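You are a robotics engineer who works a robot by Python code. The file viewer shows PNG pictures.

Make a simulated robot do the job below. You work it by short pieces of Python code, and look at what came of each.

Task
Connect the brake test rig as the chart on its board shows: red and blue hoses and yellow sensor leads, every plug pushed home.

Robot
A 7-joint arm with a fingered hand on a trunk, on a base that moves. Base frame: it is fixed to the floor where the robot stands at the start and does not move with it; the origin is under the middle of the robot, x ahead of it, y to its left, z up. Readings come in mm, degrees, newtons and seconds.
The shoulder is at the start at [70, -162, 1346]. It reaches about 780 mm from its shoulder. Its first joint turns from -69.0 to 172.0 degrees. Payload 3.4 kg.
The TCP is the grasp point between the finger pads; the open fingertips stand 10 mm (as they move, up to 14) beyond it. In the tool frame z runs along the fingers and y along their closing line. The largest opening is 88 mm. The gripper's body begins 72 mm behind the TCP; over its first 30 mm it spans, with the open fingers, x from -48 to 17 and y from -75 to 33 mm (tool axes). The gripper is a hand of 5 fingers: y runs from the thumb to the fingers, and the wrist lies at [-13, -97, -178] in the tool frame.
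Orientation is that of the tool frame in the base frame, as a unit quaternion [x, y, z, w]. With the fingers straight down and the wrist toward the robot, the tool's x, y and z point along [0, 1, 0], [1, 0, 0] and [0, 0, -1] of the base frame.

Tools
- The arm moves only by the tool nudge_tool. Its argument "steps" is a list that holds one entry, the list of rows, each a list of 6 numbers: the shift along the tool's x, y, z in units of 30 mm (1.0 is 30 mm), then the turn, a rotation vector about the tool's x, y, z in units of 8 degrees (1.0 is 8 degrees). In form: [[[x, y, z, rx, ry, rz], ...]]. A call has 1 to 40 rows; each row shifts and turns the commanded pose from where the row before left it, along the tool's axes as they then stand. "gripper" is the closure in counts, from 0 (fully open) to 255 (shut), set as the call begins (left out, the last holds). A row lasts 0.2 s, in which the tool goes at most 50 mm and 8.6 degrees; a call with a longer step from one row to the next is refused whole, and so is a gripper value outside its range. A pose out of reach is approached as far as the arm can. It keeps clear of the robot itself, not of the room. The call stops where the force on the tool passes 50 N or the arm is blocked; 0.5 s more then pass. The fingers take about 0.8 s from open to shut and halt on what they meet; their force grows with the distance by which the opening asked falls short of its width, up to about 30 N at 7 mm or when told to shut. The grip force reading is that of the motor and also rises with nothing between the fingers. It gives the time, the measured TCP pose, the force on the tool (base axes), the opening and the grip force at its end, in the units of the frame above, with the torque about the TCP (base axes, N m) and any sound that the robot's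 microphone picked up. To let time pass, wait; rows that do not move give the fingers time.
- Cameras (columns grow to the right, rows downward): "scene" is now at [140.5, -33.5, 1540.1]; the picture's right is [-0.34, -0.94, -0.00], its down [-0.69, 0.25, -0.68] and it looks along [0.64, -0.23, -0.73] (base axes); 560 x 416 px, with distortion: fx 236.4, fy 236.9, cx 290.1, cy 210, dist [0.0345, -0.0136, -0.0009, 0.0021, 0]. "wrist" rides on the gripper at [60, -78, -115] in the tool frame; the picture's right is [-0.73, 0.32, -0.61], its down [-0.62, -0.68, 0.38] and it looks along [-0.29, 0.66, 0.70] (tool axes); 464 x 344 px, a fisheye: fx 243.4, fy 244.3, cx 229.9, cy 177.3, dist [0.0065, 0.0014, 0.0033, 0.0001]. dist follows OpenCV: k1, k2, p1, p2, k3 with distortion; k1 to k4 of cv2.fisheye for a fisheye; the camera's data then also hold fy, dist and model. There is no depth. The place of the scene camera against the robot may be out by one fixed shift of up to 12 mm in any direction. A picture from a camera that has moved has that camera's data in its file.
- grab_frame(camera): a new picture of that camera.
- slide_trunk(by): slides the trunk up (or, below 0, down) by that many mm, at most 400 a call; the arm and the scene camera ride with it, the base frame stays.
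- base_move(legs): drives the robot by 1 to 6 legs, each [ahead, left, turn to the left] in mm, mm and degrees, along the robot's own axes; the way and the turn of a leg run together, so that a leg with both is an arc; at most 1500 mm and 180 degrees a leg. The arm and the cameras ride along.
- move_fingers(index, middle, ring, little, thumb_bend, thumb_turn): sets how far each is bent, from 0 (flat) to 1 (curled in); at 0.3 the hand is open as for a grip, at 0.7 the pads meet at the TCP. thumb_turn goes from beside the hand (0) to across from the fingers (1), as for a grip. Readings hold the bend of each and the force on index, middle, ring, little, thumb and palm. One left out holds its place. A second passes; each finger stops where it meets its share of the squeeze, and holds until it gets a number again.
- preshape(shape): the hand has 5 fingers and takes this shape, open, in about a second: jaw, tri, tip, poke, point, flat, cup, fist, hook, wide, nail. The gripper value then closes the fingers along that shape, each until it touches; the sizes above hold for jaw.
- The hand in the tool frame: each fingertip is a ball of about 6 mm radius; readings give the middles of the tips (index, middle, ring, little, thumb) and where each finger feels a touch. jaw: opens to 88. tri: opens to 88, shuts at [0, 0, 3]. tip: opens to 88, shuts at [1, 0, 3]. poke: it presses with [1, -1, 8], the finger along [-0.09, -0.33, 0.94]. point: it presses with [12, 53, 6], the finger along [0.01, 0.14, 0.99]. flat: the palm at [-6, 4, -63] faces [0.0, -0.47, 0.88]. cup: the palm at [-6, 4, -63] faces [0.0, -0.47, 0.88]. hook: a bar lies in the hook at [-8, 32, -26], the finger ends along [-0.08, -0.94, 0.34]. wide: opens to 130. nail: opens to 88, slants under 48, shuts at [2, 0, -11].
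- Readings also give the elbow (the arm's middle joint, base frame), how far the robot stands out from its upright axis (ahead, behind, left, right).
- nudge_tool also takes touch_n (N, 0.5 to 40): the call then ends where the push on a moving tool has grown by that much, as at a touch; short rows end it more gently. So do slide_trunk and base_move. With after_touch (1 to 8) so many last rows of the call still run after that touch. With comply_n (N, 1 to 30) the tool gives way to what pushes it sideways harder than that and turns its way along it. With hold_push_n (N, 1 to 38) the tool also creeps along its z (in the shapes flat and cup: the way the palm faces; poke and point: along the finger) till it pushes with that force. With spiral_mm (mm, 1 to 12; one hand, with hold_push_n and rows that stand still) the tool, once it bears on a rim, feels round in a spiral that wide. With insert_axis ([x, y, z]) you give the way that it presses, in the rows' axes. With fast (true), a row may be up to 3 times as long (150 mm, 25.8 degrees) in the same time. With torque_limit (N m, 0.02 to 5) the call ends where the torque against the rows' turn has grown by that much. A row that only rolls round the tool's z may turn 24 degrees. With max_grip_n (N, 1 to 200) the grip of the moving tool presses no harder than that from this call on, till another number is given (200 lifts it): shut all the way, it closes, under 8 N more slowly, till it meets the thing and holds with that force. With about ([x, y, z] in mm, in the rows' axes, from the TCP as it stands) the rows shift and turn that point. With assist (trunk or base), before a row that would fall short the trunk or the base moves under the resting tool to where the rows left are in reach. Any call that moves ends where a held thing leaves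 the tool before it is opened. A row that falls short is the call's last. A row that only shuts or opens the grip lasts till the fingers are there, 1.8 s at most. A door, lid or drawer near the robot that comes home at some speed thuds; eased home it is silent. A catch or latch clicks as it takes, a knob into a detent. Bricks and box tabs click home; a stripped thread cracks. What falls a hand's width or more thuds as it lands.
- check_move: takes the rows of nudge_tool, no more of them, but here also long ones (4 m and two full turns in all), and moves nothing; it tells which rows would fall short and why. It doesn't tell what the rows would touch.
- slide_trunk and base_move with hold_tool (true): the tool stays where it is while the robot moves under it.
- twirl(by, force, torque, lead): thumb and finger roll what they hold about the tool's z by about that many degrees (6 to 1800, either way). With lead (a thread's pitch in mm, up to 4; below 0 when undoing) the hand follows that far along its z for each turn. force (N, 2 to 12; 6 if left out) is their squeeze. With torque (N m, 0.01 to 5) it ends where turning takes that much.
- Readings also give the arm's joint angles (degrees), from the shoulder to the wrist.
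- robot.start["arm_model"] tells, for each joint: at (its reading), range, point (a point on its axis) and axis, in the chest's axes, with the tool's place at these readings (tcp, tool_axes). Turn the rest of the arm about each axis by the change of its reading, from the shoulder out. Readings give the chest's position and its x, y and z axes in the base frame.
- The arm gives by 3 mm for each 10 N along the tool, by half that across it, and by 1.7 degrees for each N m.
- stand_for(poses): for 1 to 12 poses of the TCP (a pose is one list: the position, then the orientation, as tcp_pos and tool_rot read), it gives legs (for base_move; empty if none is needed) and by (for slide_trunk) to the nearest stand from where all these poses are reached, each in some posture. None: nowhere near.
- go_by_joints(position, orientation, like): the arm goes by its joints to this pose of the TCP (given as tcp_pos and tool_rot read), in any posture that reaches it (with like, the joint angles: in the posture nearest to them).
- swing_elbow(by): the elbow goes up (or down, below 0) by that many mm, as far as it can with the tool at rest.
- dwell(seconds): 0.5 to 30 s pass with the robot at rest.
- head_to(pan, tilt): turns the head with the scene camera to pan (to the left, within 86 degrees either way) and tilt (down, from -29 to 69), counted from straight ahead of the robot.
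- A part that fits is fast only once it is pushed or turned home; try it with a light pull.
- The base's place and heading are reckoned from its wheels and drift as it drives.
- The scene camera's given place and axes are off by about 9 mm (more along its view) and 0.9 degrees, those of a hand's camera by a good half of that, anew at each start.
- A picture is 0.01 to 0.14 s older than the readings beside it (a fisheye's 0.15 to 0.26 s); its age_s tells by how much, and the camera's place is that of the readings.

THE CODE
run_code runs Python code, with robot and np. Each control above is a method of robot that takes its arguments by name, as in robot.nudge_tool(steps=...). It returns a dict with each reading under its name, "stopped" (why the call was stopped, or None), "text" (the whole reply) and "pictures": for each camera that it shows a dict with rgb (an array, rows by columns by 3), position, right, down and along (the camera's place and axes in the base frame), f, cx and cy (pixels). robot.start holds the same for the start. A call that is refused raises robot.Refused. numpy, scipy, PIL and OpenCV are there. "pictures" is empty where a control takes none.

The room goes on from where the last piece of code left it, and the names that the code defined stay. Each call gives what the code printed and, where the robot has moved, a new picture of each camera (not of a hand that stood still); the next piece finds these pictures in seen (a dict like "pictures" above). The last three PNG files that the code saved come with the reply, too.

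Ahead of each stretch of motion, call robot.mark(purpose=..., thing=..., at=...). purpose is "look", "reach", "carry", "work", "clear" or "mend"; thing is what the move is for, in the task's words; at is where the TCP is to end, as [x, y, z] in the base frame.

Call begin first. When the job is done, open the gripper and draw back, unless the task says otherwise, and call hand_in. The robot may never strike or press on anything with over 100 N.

Request:
begin()

```text
The code runs in /workdir/runs/start0.
time_s: 0.0
tcp_pos: [228.6, 150.0, 1343.3]
tool_rot: [0.707, 0.708, 0.0, 0.0]
ft_force: [-1.0, -0.2, -0.1]
wrist_torque: [-0.01, 0.01, 0.01]
width: 87.2
grasp_force: 0.1
shape: jaw
bend: [0.3, 0.3, 0.3, 0.3, 0.3, 0.97]
finger forces: [0.1, 0.0, 0.1, 0.0, 0.0, 0.1]
fingertips: [[4.9, 48.9, 2.0], [-9.7, 50.7, 3.0], [-23.0, 49.8, -0.5], [-36.2, 48.5, -15.8], [0.4, -50.6, 1.1]]
joint angles: [152.6, -7.0, -84.6, 116.2, -66.2, 80.8, -57.5]
elbow: [204.0, -93.2, 1618.3]
trunk travel left (down, up): [-833.0, 107.0]
robot x, y, heading: [-0.1, 0.4, 0.2]
stands out: [293.0, 261.0, 261.0, 261.0]
chest position: [0.6, -0.2, 1346.1]
chest axes: [[1.0, 0.0, 0.0], [0.0, 1.0, 0.0004], [0.0, -0.0004, 1.0]]
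head pan, tilt: [-20.0, 47.3]
at 0 s; pictures: scene, wrist
```

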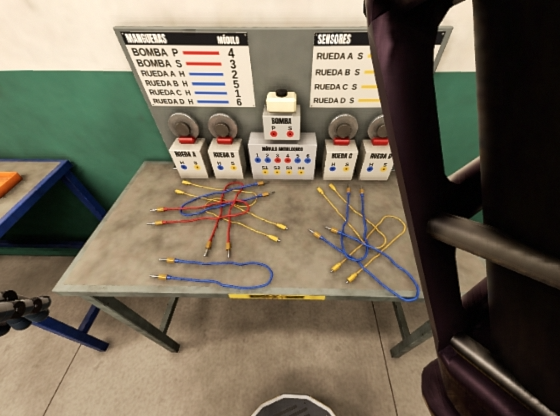

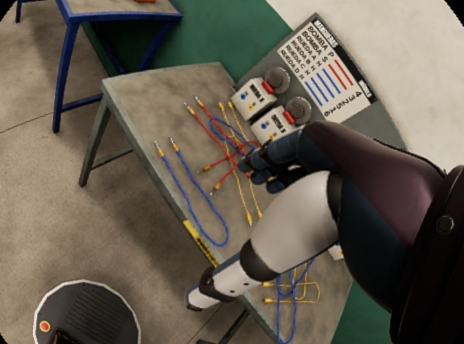

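```python
import cv2, json, os
from PIL import Image
print(robot.start.keys())
for k,v in robot.start.items():
    if k not in('pictures','text'): print(k, v)
for c,p in robot.start['pictures'].items():
    print(c,{k:(v if k!='rgb' else v.shape) for k,v in p.items()})
def save(img,name,box=None,s=1):
    if box is not None:
        x0,y0,x1,y1=box; img=img[y0:y1,x0:x1]
    if s!=1: img=cv2.resize(img,None,fx=s,fy=s,interpolation=cv2.INTER_CUBIC)
    Image.fromarray(img).save(name)
p=robot.start['pictures']['scene']
save(p['rgb'],'a.png',(100,20,440,190),4)
save(p['rgb'],'b.png',(120,160,440,320),4)
print(os.getcwd(), os.listdir('.'))
```

```text
dict_keys(['stopped', 'text', 'time_s', 'tcp_pos', 'tool_rot', 'ft_force', 'wrist_torque', 'width', 'grasp_force', 'shape', 'bend', 'finger forces', 'fingertips', 'joint angles', 'elbow', 'trunk travel left (down, up)', 'robot x, y, heading', 'stands out', 'chest position', 'chest axes', 'head pan, tilt', 'pictures', 'arm_model'])
stopped None
time_s 0.0
tcp_pos [228.6, 150.0, 1343.3]
tool_rot [0.707, 0.708, 0.0, 0.0]
ft_force [-1.0, -0.2, -0.1]
wrist_torque [-0.01, 0.01, 0.01]
width 87.2
grasp_force 0.1
shape jaw
bend [0.3, 0.3, 0.3, 0.3, 0.3, 0.97]
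finger forces [0.1, 0.0, 0.1, 0.0, 0.0, 0.1]
fingertips [[4.9, 48.9, 2.0], [-9.7, 50.7, 3.0], [-23.0, 49.8, -0.5], [-36.2, 48.5, -15.8], [0.4, -50.6, 1.1]]
joint angles [152.6, -7.0, -84.6, 116.2, -66.2, 80.8, -57.5]
elbow [204.0, -93.2, 1618.3]
trunk travel left (down, up) [-833.0, 107.0]
robot x, y, heading [-0.1, 0.4, 0.2]
stands out [293.0, 261.0, 261.0, 261.0]
chest position [0.6, -0.2, 1346.1]
chest axes [[1.0, 0.0, 0.0], [0.0, 1.0, 0.0004], [0.0, -0.0004, 1.0]]
head pan, tilt [-20.0, 47.3]
arm_model {'at': [152.55, -7.01, -84.55, 116.19, -66.18, 80.78, -57.53], 'range': [[-66.0, 170.0], [-23.0, 147.0], [-147.0, 147.0], [2.0, 144.0], [-164.0, 164.0], [-81.0, 81.0], [-172.0, 172.0]], 'point': [[70.0, -94.6, 0.0], [70.0, -161.2, 0.1], [112.4, -149.8, 81.7], [207.3, -95.2, 270.3], [189.9, -10.1, 254.8], [131.7, 137.7, 175.5], [164.8, 137.8, 131.6]], 'axis': [[0.0, -1.0, 0.0004], [0.8875, -0.0002, -0.4609], [0.4574, 0.1223, 0.8808], [-0.8781, -0.094, 0.4691], [-0.3277, 0.8326, -0.4465], [-0.6735, -0.5373, -0.5076], [0.6015, 0.0007, -0.7989]], 'slides': [False, False, False, False, False, False, False], 'tcp': [228.5, 150.5, -2.3], 'tool_axes': [[-0.0008, 1.0, 0.0003], [1.0, 0.0008, -0.0004], [-0.0004, 0.0003, -1.0]]}
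scene {'position': array([ 140.5,  -33.5, 1540.1]), 'right': array([-3.427e-01, -9.394e-01, -3.000e-04]), 'down': array([-0.6899,  0.2519, -0.6787]), 'along': array([ 0.6377, -0.2324, -0.7344]), 'f': 236.4, 'cx': 290.1, 'cy': 210.0, 'fy': 236.9, 'dist': array([ 0.0345, -0.0136, -0.0009,  0.0021,  0.    ]), 'model': 'radial', 'age_s': 0.04, 'rgb': (416, 560, 3)}
wrist {'position': array([ 150.1,  209.8, 1460.1]), 'right': array([ 0.324 , -0.7265,  0.6059]), 'down': array([-0.6811, -0.6237, -0.3836]), 'along': array([ 0.6565, -0.2884, -0.6969]), 'f': 243.4, 'cx': 229.9, 'cy': 177.3, 'fy': 244.3, 'dist': array([0.0065, 0.0014, 0.0033, 0.0001]), 'model': 'fisheye', 'age_s': 0.178, 'rgb': (344, 464, 3)}
/workdir/runs/start0 ['now.json', '.link', '.new', 'a.png', '.mark', '.shown', 'printed.txt', 'pics', 'b.png']
at 0 s; pictures: a.png, b.png
```

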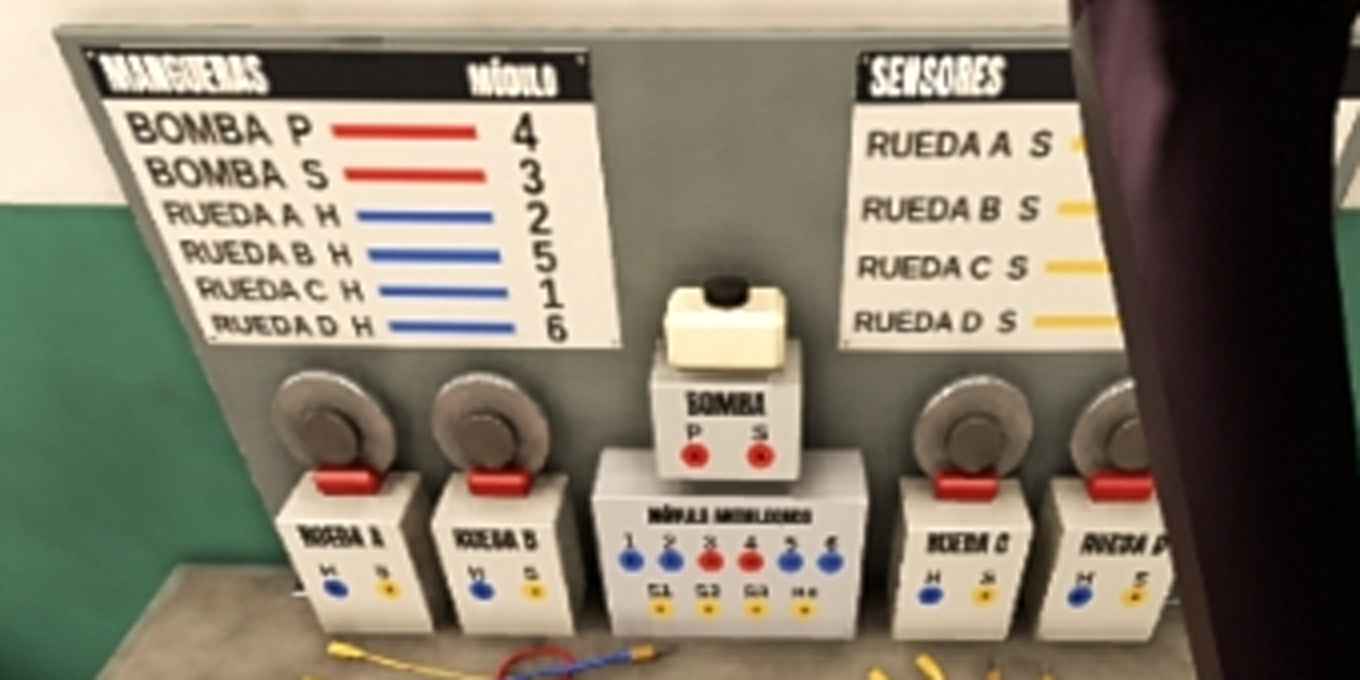

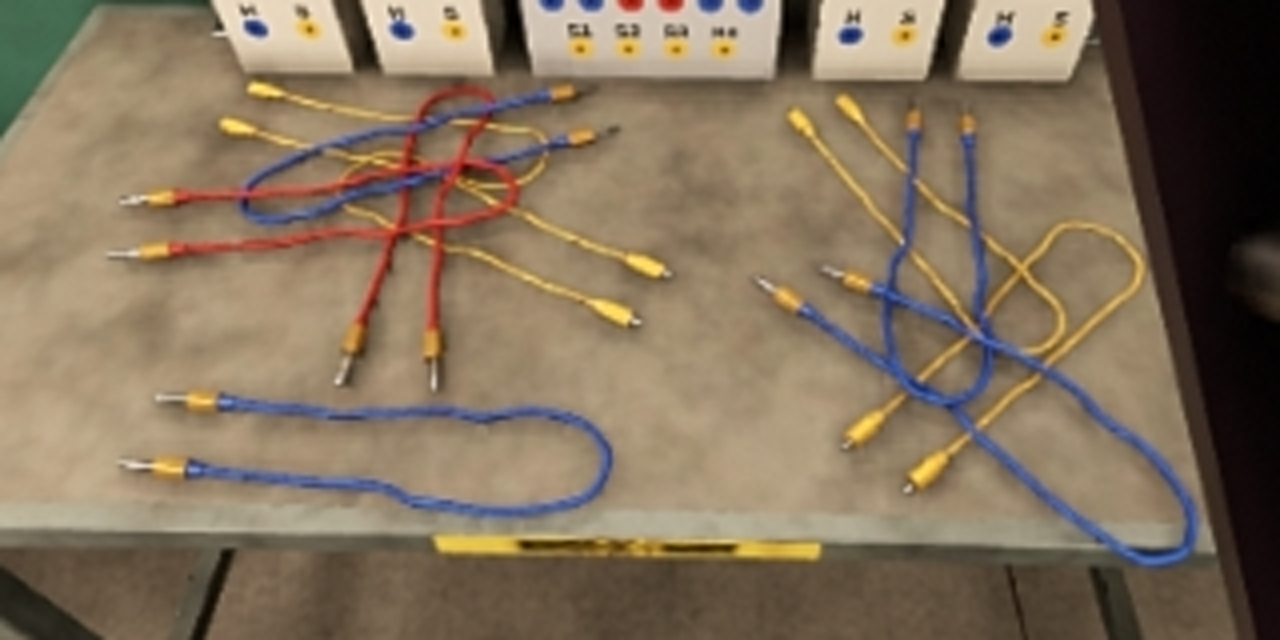

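```python
from scipy.spatial.transform import Rotation as Rot
from scipy.optimize import least_squares
np.set_printoptions(precision=1,suppress=True,linewidth=160)
A=np.array
def unit(v): v=A(v,float); return v/np.linalg.norm(v)
def Kof(p): return A([[p['f'],0,p['cx']],[0,p['fy'],p['cy']],[0,0,1.]])
def Rof(p): return np.stack([p['right'],p['down'],p['along']],1)
def ray(p,uv):
    uv=A(uv,float).reshape(-1,1,2)
    if p['model']=='fisheye':
        m=(uv[:,0]-[p['cx'],p['cy']])/[p['f'],p['fy']]; td=np.linalg.norm(m,axis=1); t=td.copy(); k=p['dist']
        for _ in range(10): t=td/(1+k[0]*t**2+k[1]*t**4+k[2]*t**6+k[3]*t**8)
        d=np.c_[m/np.maximum(td,1e-9)[:,None]*np.sin(t)[:,None],np.cos(t)]
    else:
        m=cv2.undistortPoints(uv,Kof(p),p['dist'])[:,0]; d=np.c_[m,np.ones(len(m))]
    d=d@Rof(p).T; d/=np.linalg.norm(d,axis=1)[:,None]
    return d[0] if len(d)==1 else d
def proj(p,X):
    X=A(X,float).reshape(-1,3); c=(X-p['position'])@Rof(p)
    if p['model']=='fisheye':
        r=np.linalg.norm(c[:,:2],axis=1); t=np.arctan2(r,c[:,2]); k=p['dist']
        td=t*(1+k[0]*t**2+k[1]*t**4+k[2]*t**6+k[3]*t**8)
        uv=c[:,:2]/np.maximum(r,1e-9)[:,None]*td[:,None]*[p['f'],p['fy']]+[p['cx'],p['cy']]
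    else:
        uv=cv2.projectPoints(c,np.zeros(3),np.zeros(3),Kof(p),p['dist'])[0][:,0]
    return uv[0] if len(uv)==1 else uv
def onz(p,uv,z):
    d=ray(p,uv); return p['position']+d*((z-p['position'][2])/d[...,2])[...,None]
def tri(obs):
    M=np.zeros((3,3));b=np.zeros(3)
    for p,uv in obs:
        d=ray(p,uv);P=np.eye(3)-np.outer(d,d);M+=P;b+=P@p['position']
    X=np.linalg.solve(M,b)
    return X,[float(np.linalg.norm(np.cross(X-p['position'],ray(p,uv)))) for p,uv in obs]
def zoom(img,name,box,s,grid=10,marks=None):
    x0,y0,x1,y1=[int(v) for v in box]; x0=max(x0,0);y0=max(y0,0);x1=min(x1,img.shape[1]);y1=min(y1,img.shape[0])
    im=cv2.resize(np.ascontiguousarray(img[y0:y1,x0:x1]),None,fx=s,fy=s,interpolation=cv2.INTER_CUBIC)
    f=lambda u,v:(int(round((u-x0+.5)*s-.5)),int(round((v-y0+.5)*s-.5)))
    if grid:
        for u in range(-(-x0//grid)*grid,x1,grid):
            x=f(u,0)[0]; cv2.line(im,(x,0),(x,8),(0,255,255),1); cv2.putText(im,str(u),(x-12,20),0,.4,(0,255,255),1)
        for v in range(-(-y0//grid)*grid,y1,grid):
            y=f(0,v)[1]; cv2.line(im,(0,y),(8,y),(0,255,255),1); cv2.putText(im,str(v),(10,y+4),0,.4,(0,255,255),1)
    if marks is not None:
        for m in A(marks).reshape(-1,2): cv2.drawMarker(im,f(*m),(0,255,0),cv2.MARKER_CROSS,7,1)
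    if name: Image.fromarray(im).save(name)
    return im
S0=robot.start['pictures']['scene'];W0=robot.start['pictures']['wrist']
zoom(W0['rgb'],'a.png',(90,0,390,260),4,20)
```

```text
at 0 s; pictures: a.png
```

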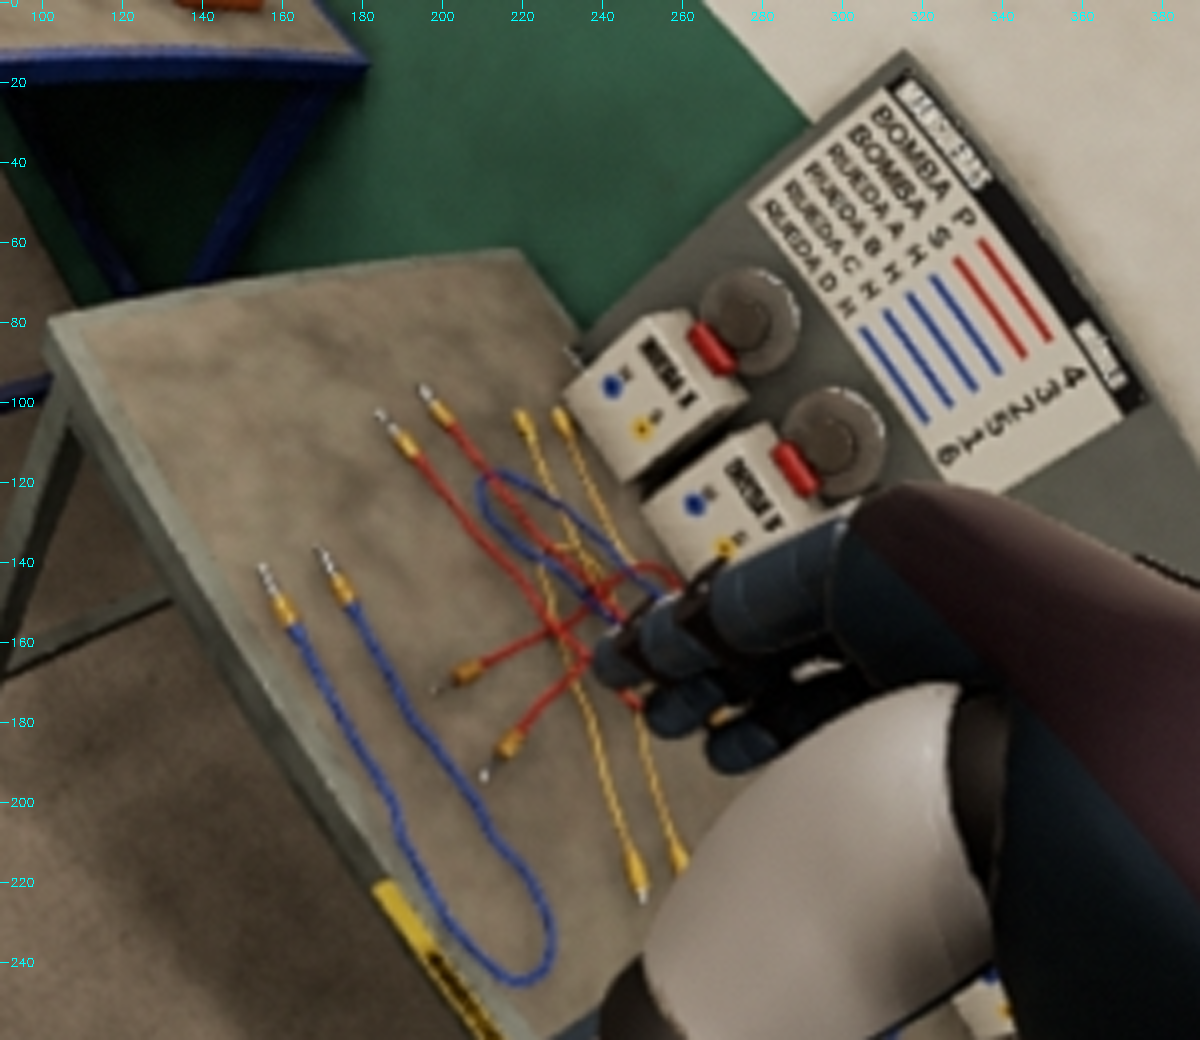

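```python
def sb(x,y): return (120+(x+.5)/4-.5,160+(y+.5)/4-.5)
def sa(x,y): return (100+(x+.5)/4-.5,20+(y+.5)/4-.5)
def wa(x,y): return (90+(x+.5)/4-.5,(y+.5)/4-.5)
pairs={'b1':(sb(203,402),wa(341,590)),'b2':(sb(170,467),wa(283,609)),'r1':(sb(160,199),wa(440,412)),'r2':(sb(154,251),wa(404,445)),
'r3':(sb(353,339),wa(467,671)),'r4':(sb(432,346),wa(509,744)),'AH':(sa(336,588),wa(612,386)),'AS':(sa(389,589),wa(642,428)),'BH':(sa(482,590),wa(694,504)),'BS':(sa(536,591),wa(724,547)),
'top':(sa(55,26),wa(903,48)),'backL':(sa(178,566),wa(520,249)),'frontL':((52,290),wa(47,319)),'chartBL':(sa(207,343),wa(747,205)),'y':(sb(612,311),wa(635,868))}
for k,(a,b) in pairs.items(): print(k,*tri([(S0,a),(W0,b)]))
zoom(S0['rgb'],'a.png',(30,150,440,330),3,20)
```

```text
b1 [624.2 180.3 901.2] [0.6631854237234877, 0.6631854237235565]
b2 [578.2 204.9 897.8] [0.5443360073061737, 0.5443360073061485]
r1 [861.  212.5 901.5] [0.5041642837064385, 0.5041642837064347]
r2 [796.3 216.8 900.5] [1.6554939287128447, 1.6554939287125325]
r3 [640.3  65.5 905.5] [0.6700498801015793, 0.6700498801016292]
r4 [611.9   7.3 904.9] [0.9195886538104093, 0.9195886538099317]
AH [1016.6  102.9  954.9] [1.277298556769186, 1.2772985567689037]
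AS [996.4  53.2 955.4] [1.2351680560713998, 1.235168056071085]
BH [964.8 -34.2 953.8] [1.7278701403292884, 1.727870140329469]
BS [949.7 -85.1 951.1] [0.9550837265058278, 0.9550837265059647]
top [1134.2  153.5 1384.6] [2.200432147606739, 2.2004321476067785]
backL [1192.4  276.6  904.5] [1.2592839386873522, 1.2592839386872143]
frontL [654.3 505.1 880.7] [0.008473045735401256, 0.008473045735590238]
chartBL [1107.4  138.8 1164.8] [2.289004632536152, 2.289004632535856]
y [ 596.7 -138.4  903.3] [0.696667701989521, 0.6966677019896278]
at 0 s; pictures: a.png
```

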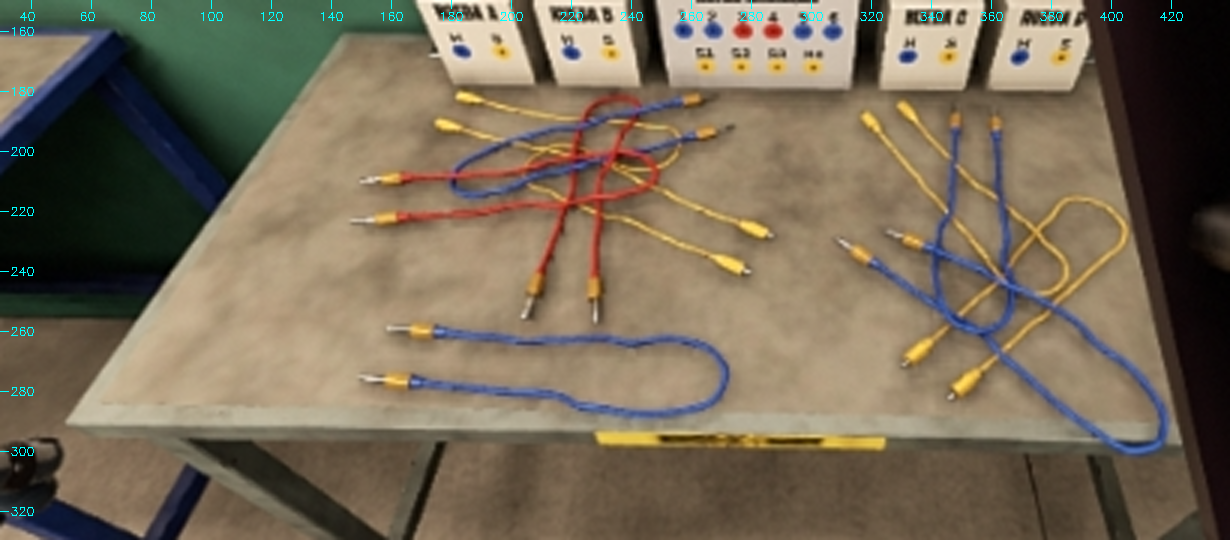

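```python
zt=895.
for uv in [(52,290),(230,293),(324,294),(420,296),sb(240,72),sb(352,72),sb(385,73),sb(493,74),sb(535,75),sb(775,78),sb(815,79),sb(925,80),sb(960,80),sb(1072,81),sa(178,566)]: print(A(uv),onz(S0,uv,zt))
def rect(p,O,ex,ey,xr,yr,s=1.,name=None,grid=50):
    xs=np.arange(xr[0],xr[1],1/s); ys=np.arange(yr[0],yr[1],1/s)
    X=A(O,float)+xs[None,:,None]*A(ex,float)+ys[:,None,None]*A(ey,float)
    uv=proj(p,X.reshape(-1,3)).reshape(len(ys),len(xs),2).astype(np.float32)
    im=cv2.remap(p['rgb'],uv[...,0],uv[...,1],cv2.INTER_CUBIC)
    if grid:
        for u in range(int(np.ceil(xr[0]/grid))*grid,int(xr[1]),grid):
            x=int((u-xr[0])*s); cv2.line(im,(x,0),(x,8),(0,255,255),1); cv2.putText(im,str(u),(x-12,20),0,.4,(0,255,255),1)
        for v in range(int(np.ceil(yr[0]/grid))*grid,int(yr[1]),grid):
            y=int((v-yr[0])*s); cv2.line(im,(0,y),(8,y),(0,255,255),1); cv2.putText(im,str(v),(10,y+4),0,.4,(0,255,255),1)
    if name: Image.fromarray(im).save(name)
    return im
a=onz(S0,sb(240,72),zt);b=onz(S0,sb(1072,81),zt); er=unit(b-a); print(np.degrees(np.arctan2(er[0],-er[1])))
ef=np.cross([0,0,1],er)
rect(S0,[0,0,zt],er,-ef,(-750,550),(-1100,-350),1.1,'a.png');
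```

```text
[ 52 290] [643.1 493.4 895. ]
[230 293] [461.8  28.7 895. ]
[324 294] [ 369.2 -217.1  895. ]
[420 296] [ 275.7 -462.6  895. ]
[179.6 177.6] [1035.3  137.7  895. ]
[207.6 177.6] [995.5  27.  895. ]
[215.9 177.9] [982.1  -5.5 895. ]
[242.9 178.1] [ 941.7 -112.4  895. ]
[253.4 178.4] [ 924.9 -153.8  895. ]
[313.4 179.1] [ 833.2 -390.4  895. ]
[323.4 179.4] [ 817.2 -429.2  895. ]
[350.9 179.6] [ 775.8 -536.3  895. ]
[359.6 179.6] [ 763.2 -570.4  895. ]
[387.6 179.9] [ 721.5 -677.9  895. ]
[144.1 161.1] [1210.5  282.1  895. ]
-21.04429931521922
at 0 s; pictures: a.png
```

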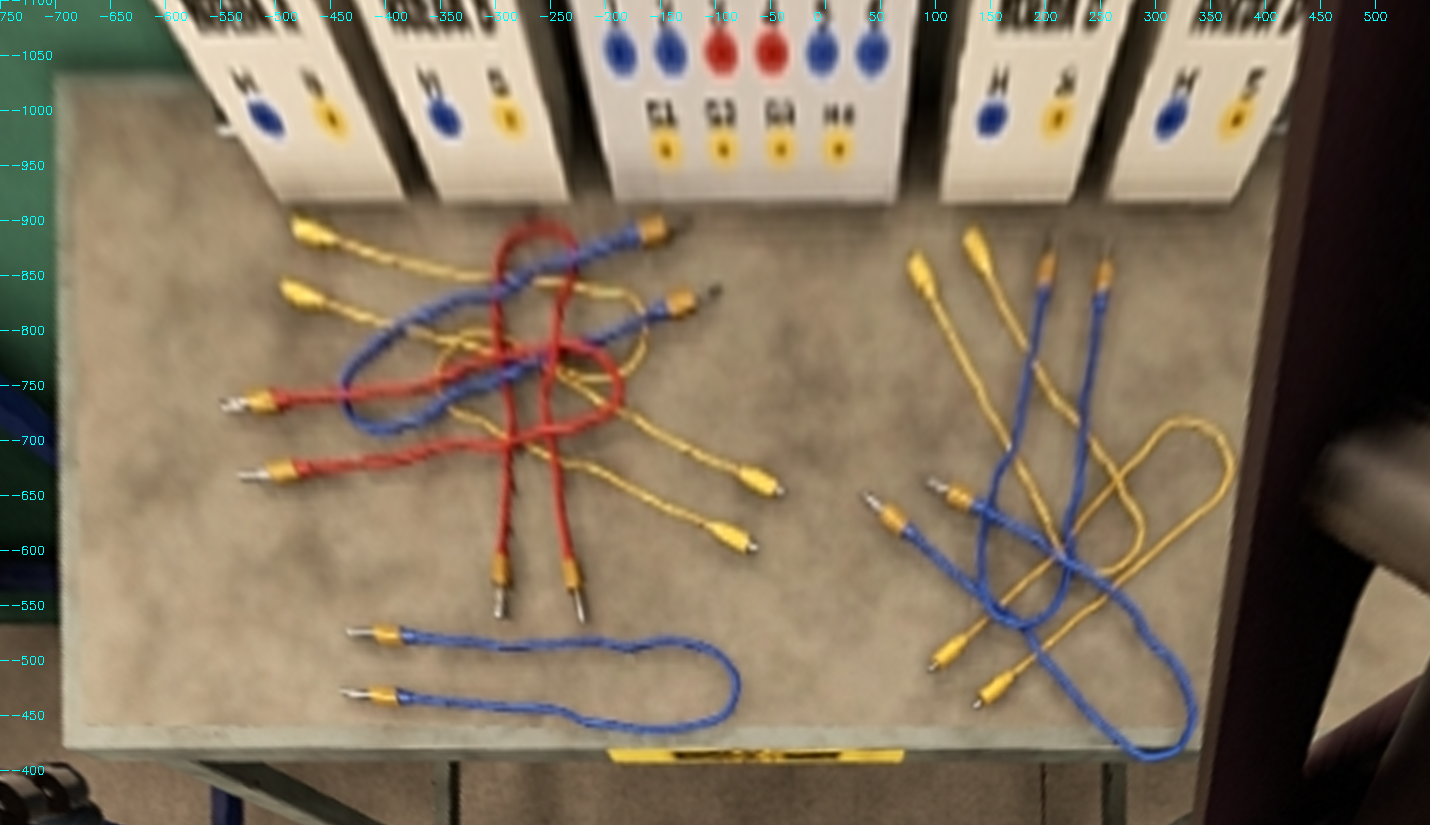

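```python
rect(S0,ef*917,er,[0,0,-1],(-560,420),(-1250,-870),1.5,'a.png');
AM=robot.start['arm_model']
JA=A(AM['at']);JR=A(AM['range']);JP=A(AM['point']);JX=A([unit(a) for a in AM['axis']])
T0p=A(AM['tcp']);T0R=A(AM['tool_axes']).T
def fk(q,full=False):
    R=np.eye(3);t=np.zeros(3);pts=[];axs=[]
    for i in range(7):
        pts.append(R@JP[i]+t);axs.append(R@JX[i])
        Ri=Rot.from_rotvec(JX[i]*np.radians(q[i]-JA[i])).as_matrix()
        t=t+R@(JP[i]-Ri@JP[i]);R=R@Ri
    if full: return R@T0p+t,R@T0R,A(pts),A(axs)
    return R@T0p+t,R@T0R
for q in [[0,0,0,0,0,0,0],[0,0,0,90,0,0,0],[90,0,0,0,0,0,0],[0,90,0,0,0,0,0]]:
    p,R,pts,axs=fk(q,True);print(q,p,'\n',R.round(2).tolist(),'\n',pts)
import inspect
print([m for m in dir(robot) if not m.startswith('_')])
```

```text
[0, 0, 0, 0, 0, 0, 0] [  40.4 -148.9 -770.2] 
 [[-0.0, 0.8, -0.6], [1.0, -0.0, -0.0], [-0.0, -0.6, -0.8]] 
 [[  70.   -94.6    0. ]
 [  70.  -161.2   -0. ]
 [  70.  -161.2  -92.7]
 [  98.6 -161.3 -308.9]
 [  70.  -161.3 -392.4]
 [  70.  -161.5 -569.9]
 [  70.  -161.4 -624.9]]
[0, 0, 0, 90, 0, 0, 0] [ 559.9 -148.7 -367.1] 
 [[-0.0, 0.6, 0.8], [1.0, 0.0, -0.0], [-0.0, 0.8, -0.6]] 
 [[  70.   -94.6    0. ]
 [  70.  -161.2   -0. ]
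 [  70.  -161.2  -92.7]
 [  98.6 -161.3 -308.9]
 [ 182.  -161.3 -337.5]
 [ 359.6 -161.3 -337.4]
 [ 414.6 -161.3 -337.4]]
[90, 0, 0, 0, 0, 0, 0] [ 840.2 -148.6  -29.6] 
 [[0.0, 0.6, 0.8], [1.0, 0.0, -0.0], [-0.0, 0.8, -0.6]] 
 [[  70.   -94.6    0. ]
 [  70.1 -161.2    0.1]
 [ 162.7 -161.1    0.1]
 [ 378.9 -161.1   28.6]
 [ 462.4 -161.2    0. ]
 [ 640.  -161.2    0.1]
 [ 694.9 -161.2    0. ]]
[0, 90, 0, 0, 0, 0, 0] [  40.3 -931.4  -12.4] 
 [[0.0, 0.8, -0.6], [-0.0, -0.6, -0.8], [-1.0, 0.0, 0.0]] 
 [[  70.   -94.6    0. ]
 [  70.  -161.2   -0. ]
 [  70.  -253.9   -0.1]
 [  98.5 -470.1    0. ]
 [  70.  -553.5    0.1]
 [  70.  -731.1    0.2]
 [  70.  -786.1    0.2]]
['Refused', 'start']
at 0 s; pictures: a.png
```

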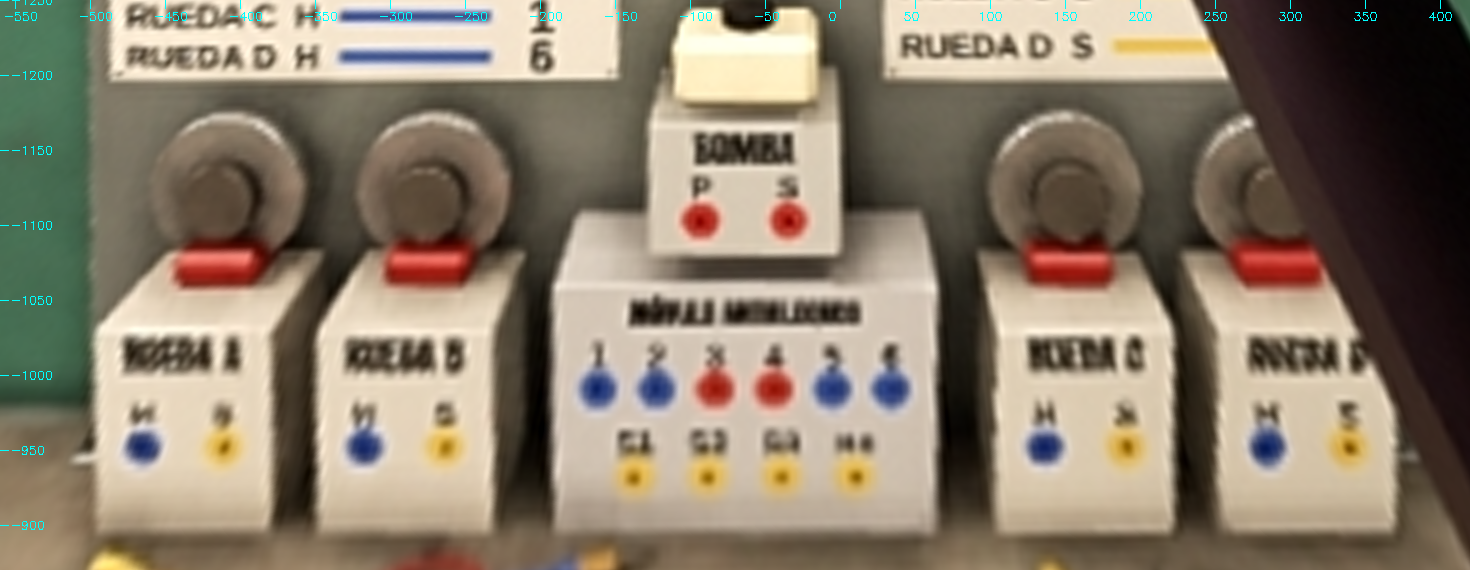

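```python
zoom(W0['rgb'],'a.png',(0,200,260,344),4,20)
UP=A([0,0,1.])
def RF(r,f,z): return er*r+ef*f+UP*z
def grip_R(d,th,opt,roll=0):
    d=unit(d); s=unit(np.cross(d,UP)); u=np.cross(s,d); t=np.radians(th)
    z=d*np.sin(t)-u*np.cos(t); x=d*np.cos(t)+u*np.sin(t)
    if opt=='B': x=-x
    R=np.stack([x,np.cross(z,x),z],1)
    return Rot.from_rotvec(d*np.radians(roll)).as_matrix()@R
def pose(p,R): return [float(v) for v in p]+[float(v) for v in Rot.from_matrix(R).as_quat()]
for opt,th in (('A',30),('B',40)):
  for rs in ([-60],[-465,-120],[-465,30],[-465,340]):
    ps=[pose(RF(r,897,950),grip_R(ef,th,opt)) for r in rs]
    try: print(opt,rs,robot.stand_for(poses=ps)['text'])
    except Exception as e: print(opt,rs,e)
```

```text
A [-60] legs: [[300.0, 0.0, 0.0]]
by: -100.0
A [-465, -120] legs: [[450.0, 225.0, 0.0]]
by: -200.0
A [-465, 30] legs: [[450.0, 225.0, 0.0]]
by: -200.0
A [-465, 340] legs: [[375.0, 75.0, 0.0], [0.0, 0.0, 30.0]]
by: -200.0
B [-60] legs: [[300.0, -75.0, 0.0]]
by: 0.0
B [-465, -120] legs: [[375.0, 150.0, 0.0]]
by: -100.0
B [-465, 30] legs: [[450.0, 75.0, 0.0]]
by: 0.0
B [-465, 340] legs: [[375.0, -75.0, 0.0], [0.0, 0.0, 15.0]]
by: -200.0
at 0 s; pictures: scene, wrist, a.png
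```

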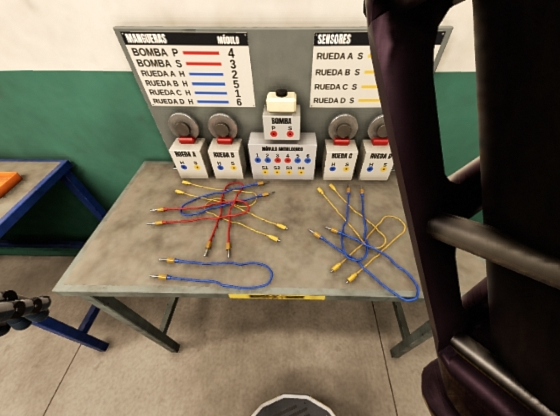

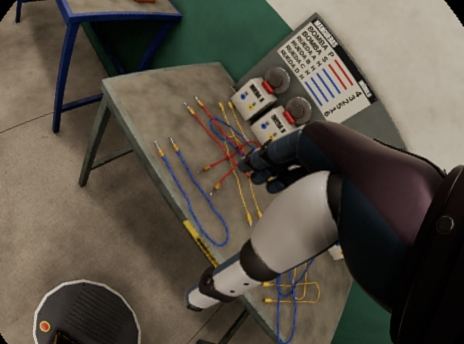

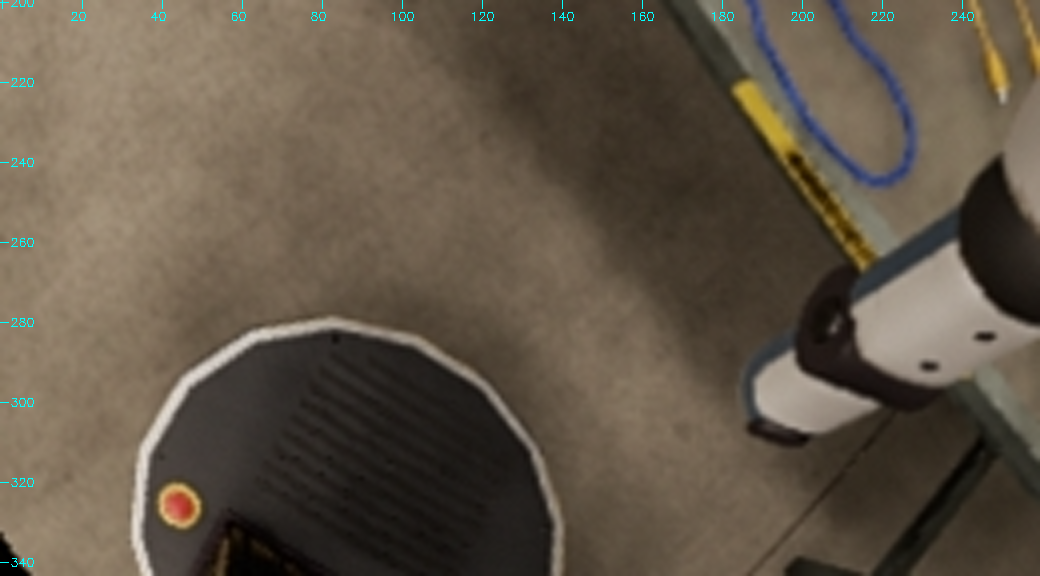

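```python
for z in (200,280): print(onz(W0,(56,328),z),onz(W0,(82,280),z),onz(W0,(34,330),z),onz(W0,(140,335),z))
robot.mark(purpose='look',thing='chart on the board',at=robot.start['tcp_pos'])
r=robot.head_to(pan=-4,tilt=60); print(r['text'])
S1=robot.grab_frame(camera='scene')['pictures']['scene']
print({k:v for k,v in S1.items() if k!='rgb'})
zoom(S1['rgb'],'a.png',(360,0,560,140),6,20);
```

```text
[-62.4 137.3 200. ] [210.6 145.3 200. ] [-132.6  219.7  200. ] [ 119.8 -237.9  200. ]
[-48.9 141.9 280. ] [206.8 149.4 280. ] [-114.7  219.   280. ] [ 121.7 -209.5  280. ]
time_s: 1.2
tcp_pos: [228.6, 150.0, 1343.3]
tool_rot: [0.707, 0.708, 0.0, 0.0]
ft_force: [-0.2, 0.1, 0.0]
wrist_torque: [0.02, 0.02, 0.01]
width: 87.2
grasp_force: 0.1
shape: jaw
bend: [0.3, 0.3, 0.3, 0.3, 0.3, 0.97]
finger forces: [0.0, 0.0, 0.1, 0.0, 0.0, 0.0]
fingertips: [[4.9, 48.9, 2.0], [-9.7, 50.7, 3.0], [-23.0, 49.8, -0.5], [-36.2, 48.5, -15.8], [0.4, -50.6, 1.1]]
joint angles: [152.6, -7.0, -84.6, 116.2, -66.2, 80.8, -57.5]
elbow: [204.0, -93.2, 1618.3]
trunk travel left (down, up): [-833.0, 107.0]
robot x, y, heading: [-0.1, 0.4, 0.2]
stands out: [292.0, 261.0, 261.0, 261.0]
chest position: [0.6, -0.2, 1346.1]
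chest axes: [[1.0, 0.0, 0.0], [0.0, 1.0, 0.0004], [0.0, -0.0004, 1.0]]
head pan, tilt: [-3.9, 60.0]
{'position': array([ 128.9,   -6. , 1520.6]), 'right': array([-0.1, -1. , -0. ]), 'down': array([-0.9,  0.1, -0.5]), 'along': array([ 0.5, -0. , -0.9]), 'f': 236.4, 'cx': 290.1, 'cy': 210.0, 'fy': 236.9, 'dist': array([ 0., -0., -0.,  0.,  0.]), 'model': 'radial', 'age_s': 0.028}
at 1 s; pictures: scene, wrist, a.png
```

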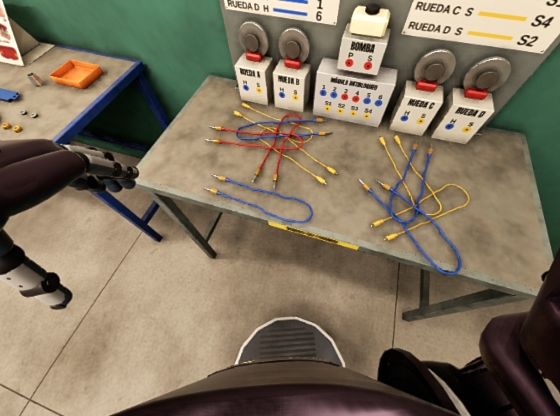

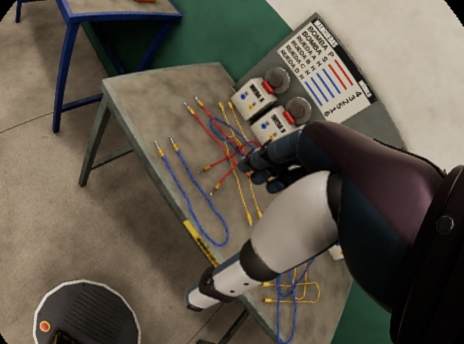

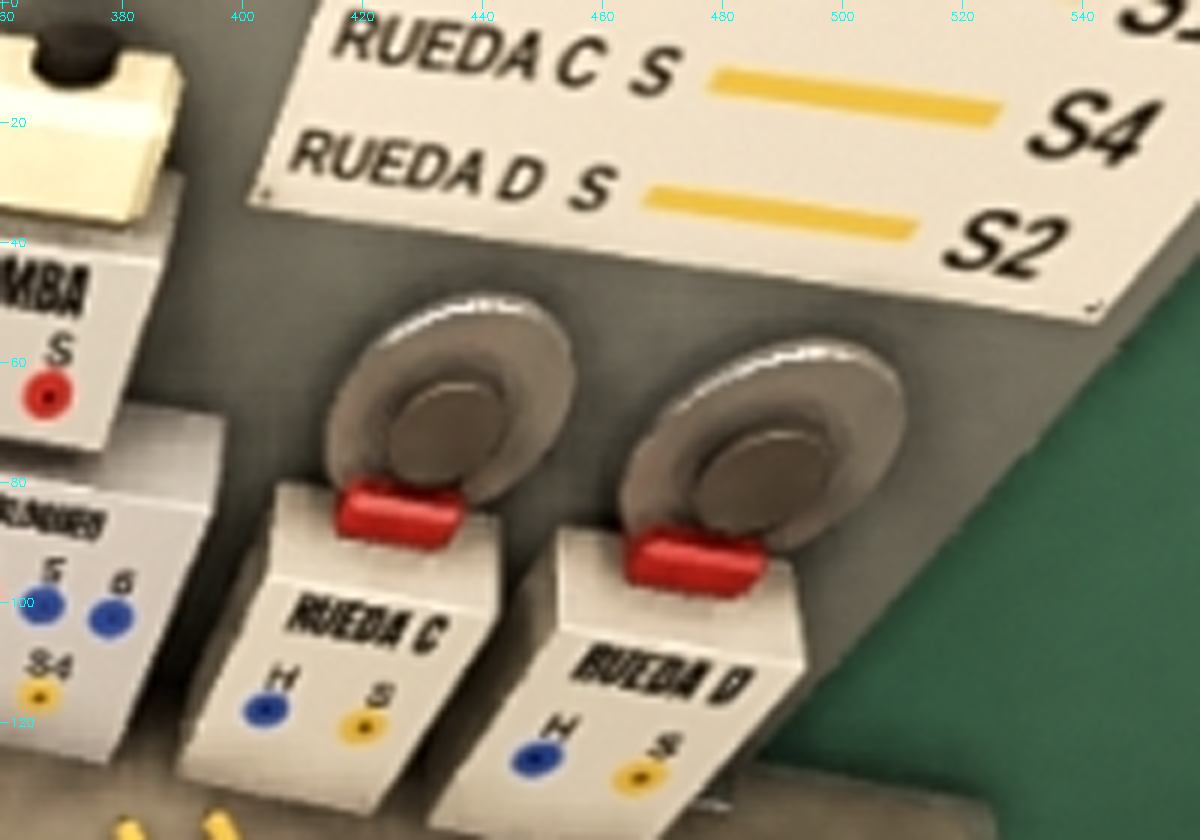

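```python
_,RZ,PZ,XZ=fk([0]*7,True);pZ=fk([0]*7)[0]
print(XZ.round(2).tolist())
SH=A([70,-161.2,0.]);E0=A([28.6,0,-308.9]);W0_=A([0,0,-569.9]);WT=RZ.T@(SH+W0_-pZ);print(WT)
SG=np.round(XZ)
def rot(ax,a): return Rot.from_rotvec(np.outer(np.atleast_1d(a),ax)).as_matrix()
q4t=np.radians(np.arange(0,146,.25));W4=E0+rot(SG[3],q4t)@(W0_-E0);D4=np.linalg.norm(W4,axis=1);i0=np.argmax(D4)
def ik_all(p,R,psi=np.radians(np.arange(-180,180,5.))):
    # p,R in chest frame -> joint sets (deg), elbows
    w=p+R@WT-SH;D=np.linalg.norm(w)
    if D>D4[i0] or D<D4[-1]: return np.zeros((0,7)),np.zeros((0,3))
    q4=np.interp(D,D4[i0:][::-1],q4t[i0:][::-1]);R4=rot(SG[3],q4)[0];w0=E0+R4@(W0_-E0)
    n=unit(w);Rb=Rot.align_vectors([n],[unit(w0)])[0].as_matrix();R3=rot(n,psi)@Rb
    el=SH+R3@E0
    e=Rot.from_matrix(R3).as_euler('YXZ')
    Rw=np.einsum('nji,jk->nik',R3@R4,R@RZ.T)
    ax6='Y' if abs(SG[5][1]) else 'X'
    g=Rot.from_matrix(Rw).as_euler('Z'+ax6+'Z')
    out=[];els=[]
    sg=A([SG[0][1],SG[1][0],SG[2][2],1,SG[4][2],SG[5].sum(),SG[6][2]])
    for e_ in (e,np.c_[e[:,0]+np.pi,np.pi-e[:,1],e[:,2]+np.pi]):
        for g_ in (g,np.c_[g[:,0]+np.pi,-g[:,1],g[:,2]+np.pi]):
            q=np.degrees(np.c_[e_,np.full(len(e),q4),g_])*sg;q=(q+180)%360-180;out.append(q);els.append(el)
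    q=np.vstack(out);el=np.vstack(els);ok=((q>JR[:,0])&(q<JR[:,1])).all(1)
    return q[ok],el[ok]
import warnings;warnings.filterwarnings('ignore')
q,el=ik_all(T0p,T0R);print(len(q),q[np.argmin(abs(q-JA).sum(1))])
def hd(a): a=np.radians(a); return ef*np.cos(a)-er*np.sin(a)
H0=np.degrees(np.arctan2(ef[1],ef[0]))
def tochest(p,R,st):
    rb,fb,h,zc=st;Rb=rot(UP,np.radians(H0+h))[0];return Rb.T@(p-RF(rb,fb,zc)),Rb.T@R
def margin(p,R,st,full=False):
    q,el=ik_all(*tochest(p,R,st))
    ok=(el[:,2]+st[3]>1000)&(el[:,2]<160)&((el[:,1]<-150)|(el[:,0]>220)) if len(q) else []
    if not np.any(ok): return (-1,None,None) if full else -1
    q=q[ok];el=el[ok];lo=JR[:,0].copy();lo[3]=15
    m=np.minimum(q-lo,JR[:,1]-q).min(1);i=np.argmax(m)
    return (m[i],q[i],el[i]) if full else m[i]
for st in [(-200,330,0,1300),(-200,330,0,1200),(-200,330,20,1300)]:
    print(st,[int(margin(RF(r,897,950),grip_R(ef,30,'A'),st)) for r in range(-500,401,100)])
    for f in (500,650,830):
      for r in (-450,-250,-50,150):
        print(' ',r,f,[int(margin(RF(r,f,903),grip_R(hd(a),30,'A'),st)) for a in range(-180,180,30)])
```

```text
[[0.0, -1.0, 0.0], [-1.0, -0.0, -0.0], [0.0, -0.0, -1.0], [0.0, -1.0, 0.0], [0.0, -0.0, -1.0], [0.0, -1.0, 0.0], [0.0, -0.0, -1.0]]
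[ -12.4  -96.9 -177.8]
8 [155.9  -6.8 -86.8 116.1 -64.1  77.3 -59.2]
(-200, 330, 0, 1300) [-1, -1, -1, 2, 5, 5, 10, 18, 28, 19]
  -450 500 [18, 5, -1, -1, -1, -1, -1, -1, -1, -1, 11, 25]
  -250 500 [24, 32, 21, 7, -1, -1, -1, -1, 16, 8, 7, 13]
  -50 500 [22, 24, 16, 9, 2, -1, 2, 4, 4, 6, 11, 17]
  150 500 [16, 13, 10, 3, -1, -1, 6, 11, 24, 35, 42, 26]
  -450 650 [11, -1, -1, -1, -1, -1, -1, -1, -1, 7, 25, 23]
  -250 650 [37, 21, 7, -1, -1, -1, -1, -1, -1, 18, 24, 37]
  -50 650 [27, 15, 9, 4, 3, -1, -1, 9, 9, 16, 27, 40]
  150 650 [6, 2, 13, 6, 0, -1, 11, 18, 28, 43, 39, 19]
  -450 830 [-1, -1, -1, -1, -1, -1, -1, -1, 2, 14, 14, -1]
  -250 830 [-1, -1, -1, -1, -1, -1, -1, 4, 11, 39, 50, 37]
  -50 830 [-1, -1, -1, -1, -1, 0, 1, 5, 29, 48, 46, 22]
  150 830 [-1, -1, -1, -1, 10, 7, 13, 28, 55, 46, 10, -1]
(-200, 330, 0, 1200) [-1, -1, -1, 2, 4, 4, 6, 12, 23, 39]
  -450 500 [17, 6, -1, -1, -1, -1, -1, -1, -1, -1, 2, 20]
  -250 500 [8, 22, 22, 7, -1, -1, -1, -1, -1, -1, -1, -1]
  -50 500 [6, 10, 10, 8, 2, -1, -1, -1, -1, -1, -1, 0]
  150 500 [25, 19, 12, 4, -1, -1, -1, -1, 8, 20, 30, 30]
  -450 650 [16, -1, -1, -1, -1, -1, -1, -1, -1, 3, 23, 25]
  -250 650 [37, 21, 7, -1, -1, -1, -1, -1, -1, 0, 8, 23]
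  -50 650 [24, 12, 6, 4, 2, 1, -1, -1, -1, -1, 12, 26]
  150 650 [0, 1, 11, 3, 0, 0, -1, 2, 13, 29, 40, 11]
  -450 830 [-1, -1, -1, -1, -1, -1, -1, -1, 3, 17, 20, 8]
  -250 830 [5, -1, -1, -1, -1, -1, 0, 6, 12, 33, 48, 34]
  -50 830 [-1, -1, -1, -1, -1, -1, 1, 4, 22, 33, 45, 24]
  150 830 [-1, -1, -1, -1, 6, 1, 4, 24, 41, 45, 22, -1]
(-200, 330, 20, 1300) [-1, -1, 0, 1, 1, 5, 16, 27, 41, 29]
  -450 500 [37, 26, 10, -1, -1, -1, -1, -1, -1, -1, 8, 29]
  -250 500 [15, 25, 26, 18, 10, -1, -1, -1, 14, 6, 4, 7]
  -50 500 [18, 18, 17, 13, 4, -1, -1, 1, 7, 10, 13, 8]
  150 500 [31, 29, 19, 14, 6, 3, -1, -1, 3, 7, 18, 27]
  -450 650 [38, 21, -1, -1, -1, -1, -1, -1, -1, 4, 27, 46]
  -250 650 [39, 27, 16, 8, 4, 1, -1, -1, 13, 10, 15, 26]
  -50 650 [33, 20, 12, 8, 2, -1, -1, 5, 6, 13, 23, 34]
  150 650 [8, 5, 15, 19, 13, 10, 14, 19, 26, 35, 31, 11]
  -450 830 [-1, -1, -1, -1, -1, -1, -1, 2, 12, 29, 43, 33]
  -250 830 [19, -1, -1, -1, -1, -1, 1, 0, 7, 35, 48, 41]
  -50 830 [4, -1, -1, 0, 5, 0, -1, 5, 28, 39, 48, 30]
  150 830 [-1, -1, -1, 6, 22, 17, 19, 30, 37, 54, 17, -1]
at 1 s; pictures: none, as the robot has not moved
```

```python
print(grip_R(ef,30,'A',30)@WT@np.stack([er,ef,UP],1))
def margin(p,R,st,full=False):
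    q,el=ik_all(*tochest(p,R,st))
    ok=(el[:,2]+st[3]>1020)&(el[:,2]<120)&((el[:,1]<-150)|(el[:,0]>220)) if len(q) else []
    if not np.any(ok): return (-1,None,None) if full else -1
    q=q[ok];el=el[ok];lo=JR[:,0].copy();lo[3]=15
    m=(np.minimum(q-lo,JR[:,1]-q)*[1,2,1,1,1,1.3,1]).min(1);i=np.argmax(m)
    return (m[i],q[i],el[i]) if full else m[i]
print(list(range(-500,401,100)))
for st in [(-250,310,21,1300),(-250,310,21,1200),(-250,310,40,1250),(-250,310,0,1250)]:
  for roll in (0,15,30,45):
    print(st,roll,[int(margin(RF(r,897,950),grip_R(ef,30,'A',roll),st)) for r in range(-500,401,100)])
PL={'B1a':(-400,525,90),'B1b':(-400,468,88),'R1a':(-510,735,92),'R1b':(-495,672,97),'R2a':(-295,580,180),'R2b':(-230,575,-168),'B2a':(-157,890,-70),'B2b':(-132,825,-72),
'Y1a':(-467,890,72),'Y1b':(-475,833,68),'Y2a':(-60,663,-118),'Y2b':(-83,613,-115),'B3a':(200,855,-6),'B3b':(254,850,-3),'B4a':(62,628,48),'B4b':(120,650,65),'Y3a':(87,850,20),'Y3b':(138,873,18),'Y4a':(112,505,132),'Y4b':(155,473,132)}
rbs=list(range(-550,101,100));print(rbs)
for k,(r,f,a) in PL.items():
    print(k,[[int(margin(RF(r,f,903),grip_R(hd(a),30,'A'),(rb,310,21,zc))) for rb in rbs] for zc in (1200,1320)])
```

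```text
[-10.  -99.7 176.4]
[-500, -400, -300, -200, -100, 0, 100, 200, 300, 400]
(-250, 310, 21, 1300) 0 [-1, -1, 3, 2, 8, 20, 36, 51, 41, -1]
(-250, 310, 21, 1300) 15 [-1, 10, 11, 12, 12, 25, 41, 40, 29, -1]
(-250, 310, 21, 1300) 30 [19, 20, 19, 21, 27, 34, 44, 50, -1, -1]
(-250, 310, 21, 1300) 45 [31, 29, 30, 34, 37, 51, 62, 34, -1, -1]
(-250, 310, 21, 1200) 0 [-1, -1, 0, -1, 3, 16, 36, 46, 48, 5]
(-250, 310, 21, 1200) 15 [-1, 7, 8, 6, 11, 25, 40, 51, 43, -1]
(-250, 310, 21, 1200) 30 [15, 16, 17, 14, 17, 33, 49, 59, 23, -1]
(-250, 310, 21, 1200) 45 [25, 25, 25, 27, 27, 42, 57, 47, -1, -1]
(-250, 310, 40, 1250) 0 [1, -1, 1, 10, 25, 32, 41, 39, 40, -1]
(-250, 310, 40, 1250) 15 [6, 5, 4, 15, 28, 33, 36, 51, 30, -1]
(-250, 310, 40, 1250) 30 [16, 15, 11, 22, 29, 37, 52, 51, -1, -1]
(-250, 310, 40, 1250) 45 [26, 23, 24, 28, 32, 43, 56, 35, -1, -1]
(-250, 310, 0, 1250) 0 [-1, -1, 0, 4, 6, 9, 17, 32, 40, -1]
(-250, 310, 0, 1250) 15 [-1, -1, 13, 13, 15, 19, 25, 39, 28, -1]
(-250, 310, 0, 1250) 30 [-1, 13, 21, 22, 26, 29, 35, 42, -1, -1]
(-250, 310, 0, 1250) 45 [-1, 30, 30, 32, 35, 40, 44, 33, -1, -1]
[-550, -450, -350, -250, -150, -50, 50]
B1a [[-1, -1, -1, -1, -1, -1, -1], [14, 8, 10, 20, -1, -1, -1]]
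B1b [[-1, -1, -1, -1, -1, -1, -1], [15, 9, 12, 22, -1, -1, -1]]
R1a [[4, 7, 16, 18, 25, 1, -1], [24, 27, 26, 25, 32, -1, -1]]
R1b [[-1, -1, 5, 9, 19, 12, -1], [18, 18, 26, 21, 24, -1, -1]]
R2a [[31, 18, 12, 14, 23, 39, 52], [37, 36, 31, 33, 41, 54, 41]]
R2b [[29, 25, 16, 15, 21, 34, 47], [22, 35, 35, 33, 39, 48, 47]]
B2a [[12, 11, 3, -1, -1, -1, -1], [-1, -1, -1, -1, -1, -1, -1]]
B2b [[28, 25, 18, 7, -1, -1, -1], [23, 23, 17, 7, -1, -1, -1]]
Y1a [[31, 31, 25, 25, 31, -1, -1], [49, 41, 33, 34, 4, -1, -1]]
Y1b [[17, 15, 13, 16, 21, -1, -1], [36, 26, 22, 18, 26, -1, -1]]
Y2a [[14, 19, 18, 13, 8, 12, 10], [4, 14, 14, 12, 15, 14, 9]]
Y2b [[26, 25, 22, 8, 13, 17, 17], [18, 20, 18, 13, 17, 20, 15]]
B3a [[-1, 25, 46, 46, 32, 12, -1], [-1, -1, 39, 54, 35, 14, 3]]
B3b [[-1, -1, 46, 43, 39, 23, 6], [-1, -1, 16, 53, 45, 24, 8]]
B4a [[26, 33, 23, 3, -1, -1, -1], [12, 31, 31, 24, 12, 9, 13]]
B4b [[-1, 31, 37, 24, 5, -1, -1], [-1, 9, 27, 35, 25, 14, 10]]
Y3a [[21, 41, 31, 30, 18, 1, -1], [-1, 40, 45, 35, 18, 5, 2]]
Y3b [[-1, 40, 36, 35, 27, 9, 1], [-1, -1, 49, 44, 34, 12, 6]]
Y4a [[-1, -1, 3, 30, 19, 1, -1], [-1, -1, 0, 7, 38, 10, 12]]
Y4b [[-1, -1, -1, 18, 28, 7, -1], [-1, -1, -1, 13, 32, 6, 14]]
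at 1 s; pictures: none, as the robot has not moved
```

```python
import time
def rf(X): X=A(X);return np.stack([X@er,X@ef,X[...,2]],-1)
for uv in [(107,349),(177,350),(394,356)]: print(rf(onz(S0,uv,0)))
for uv in [(213,257),(406,319),(160,240)]: print(rf(onz(S1,uv,0)))
for uv in [(550,293),(524,134),(133,178)]: print(rf(onz(S1,uv,895)))
print(rf(onz(W0,(82,186),0)))
zoom(S1['rgb'],'a.png',(100,60,560,340),3,20);
```

```text
[-1070.2   472.      0. ]
[-670.8  471.6    0. ]
[554.4 465.8   0. ]
[-684.4  467.3    0. ]
[556.4 462.7   0. ]
[-1086.4   471.2     0. ]
[538.9 429.7 895. ]
[ 569.8 1021.1  895. ]
[-676.1  431.6  895. ]
[-665.4  463.2    0. ]
at 1 s; pictures: a.png
```

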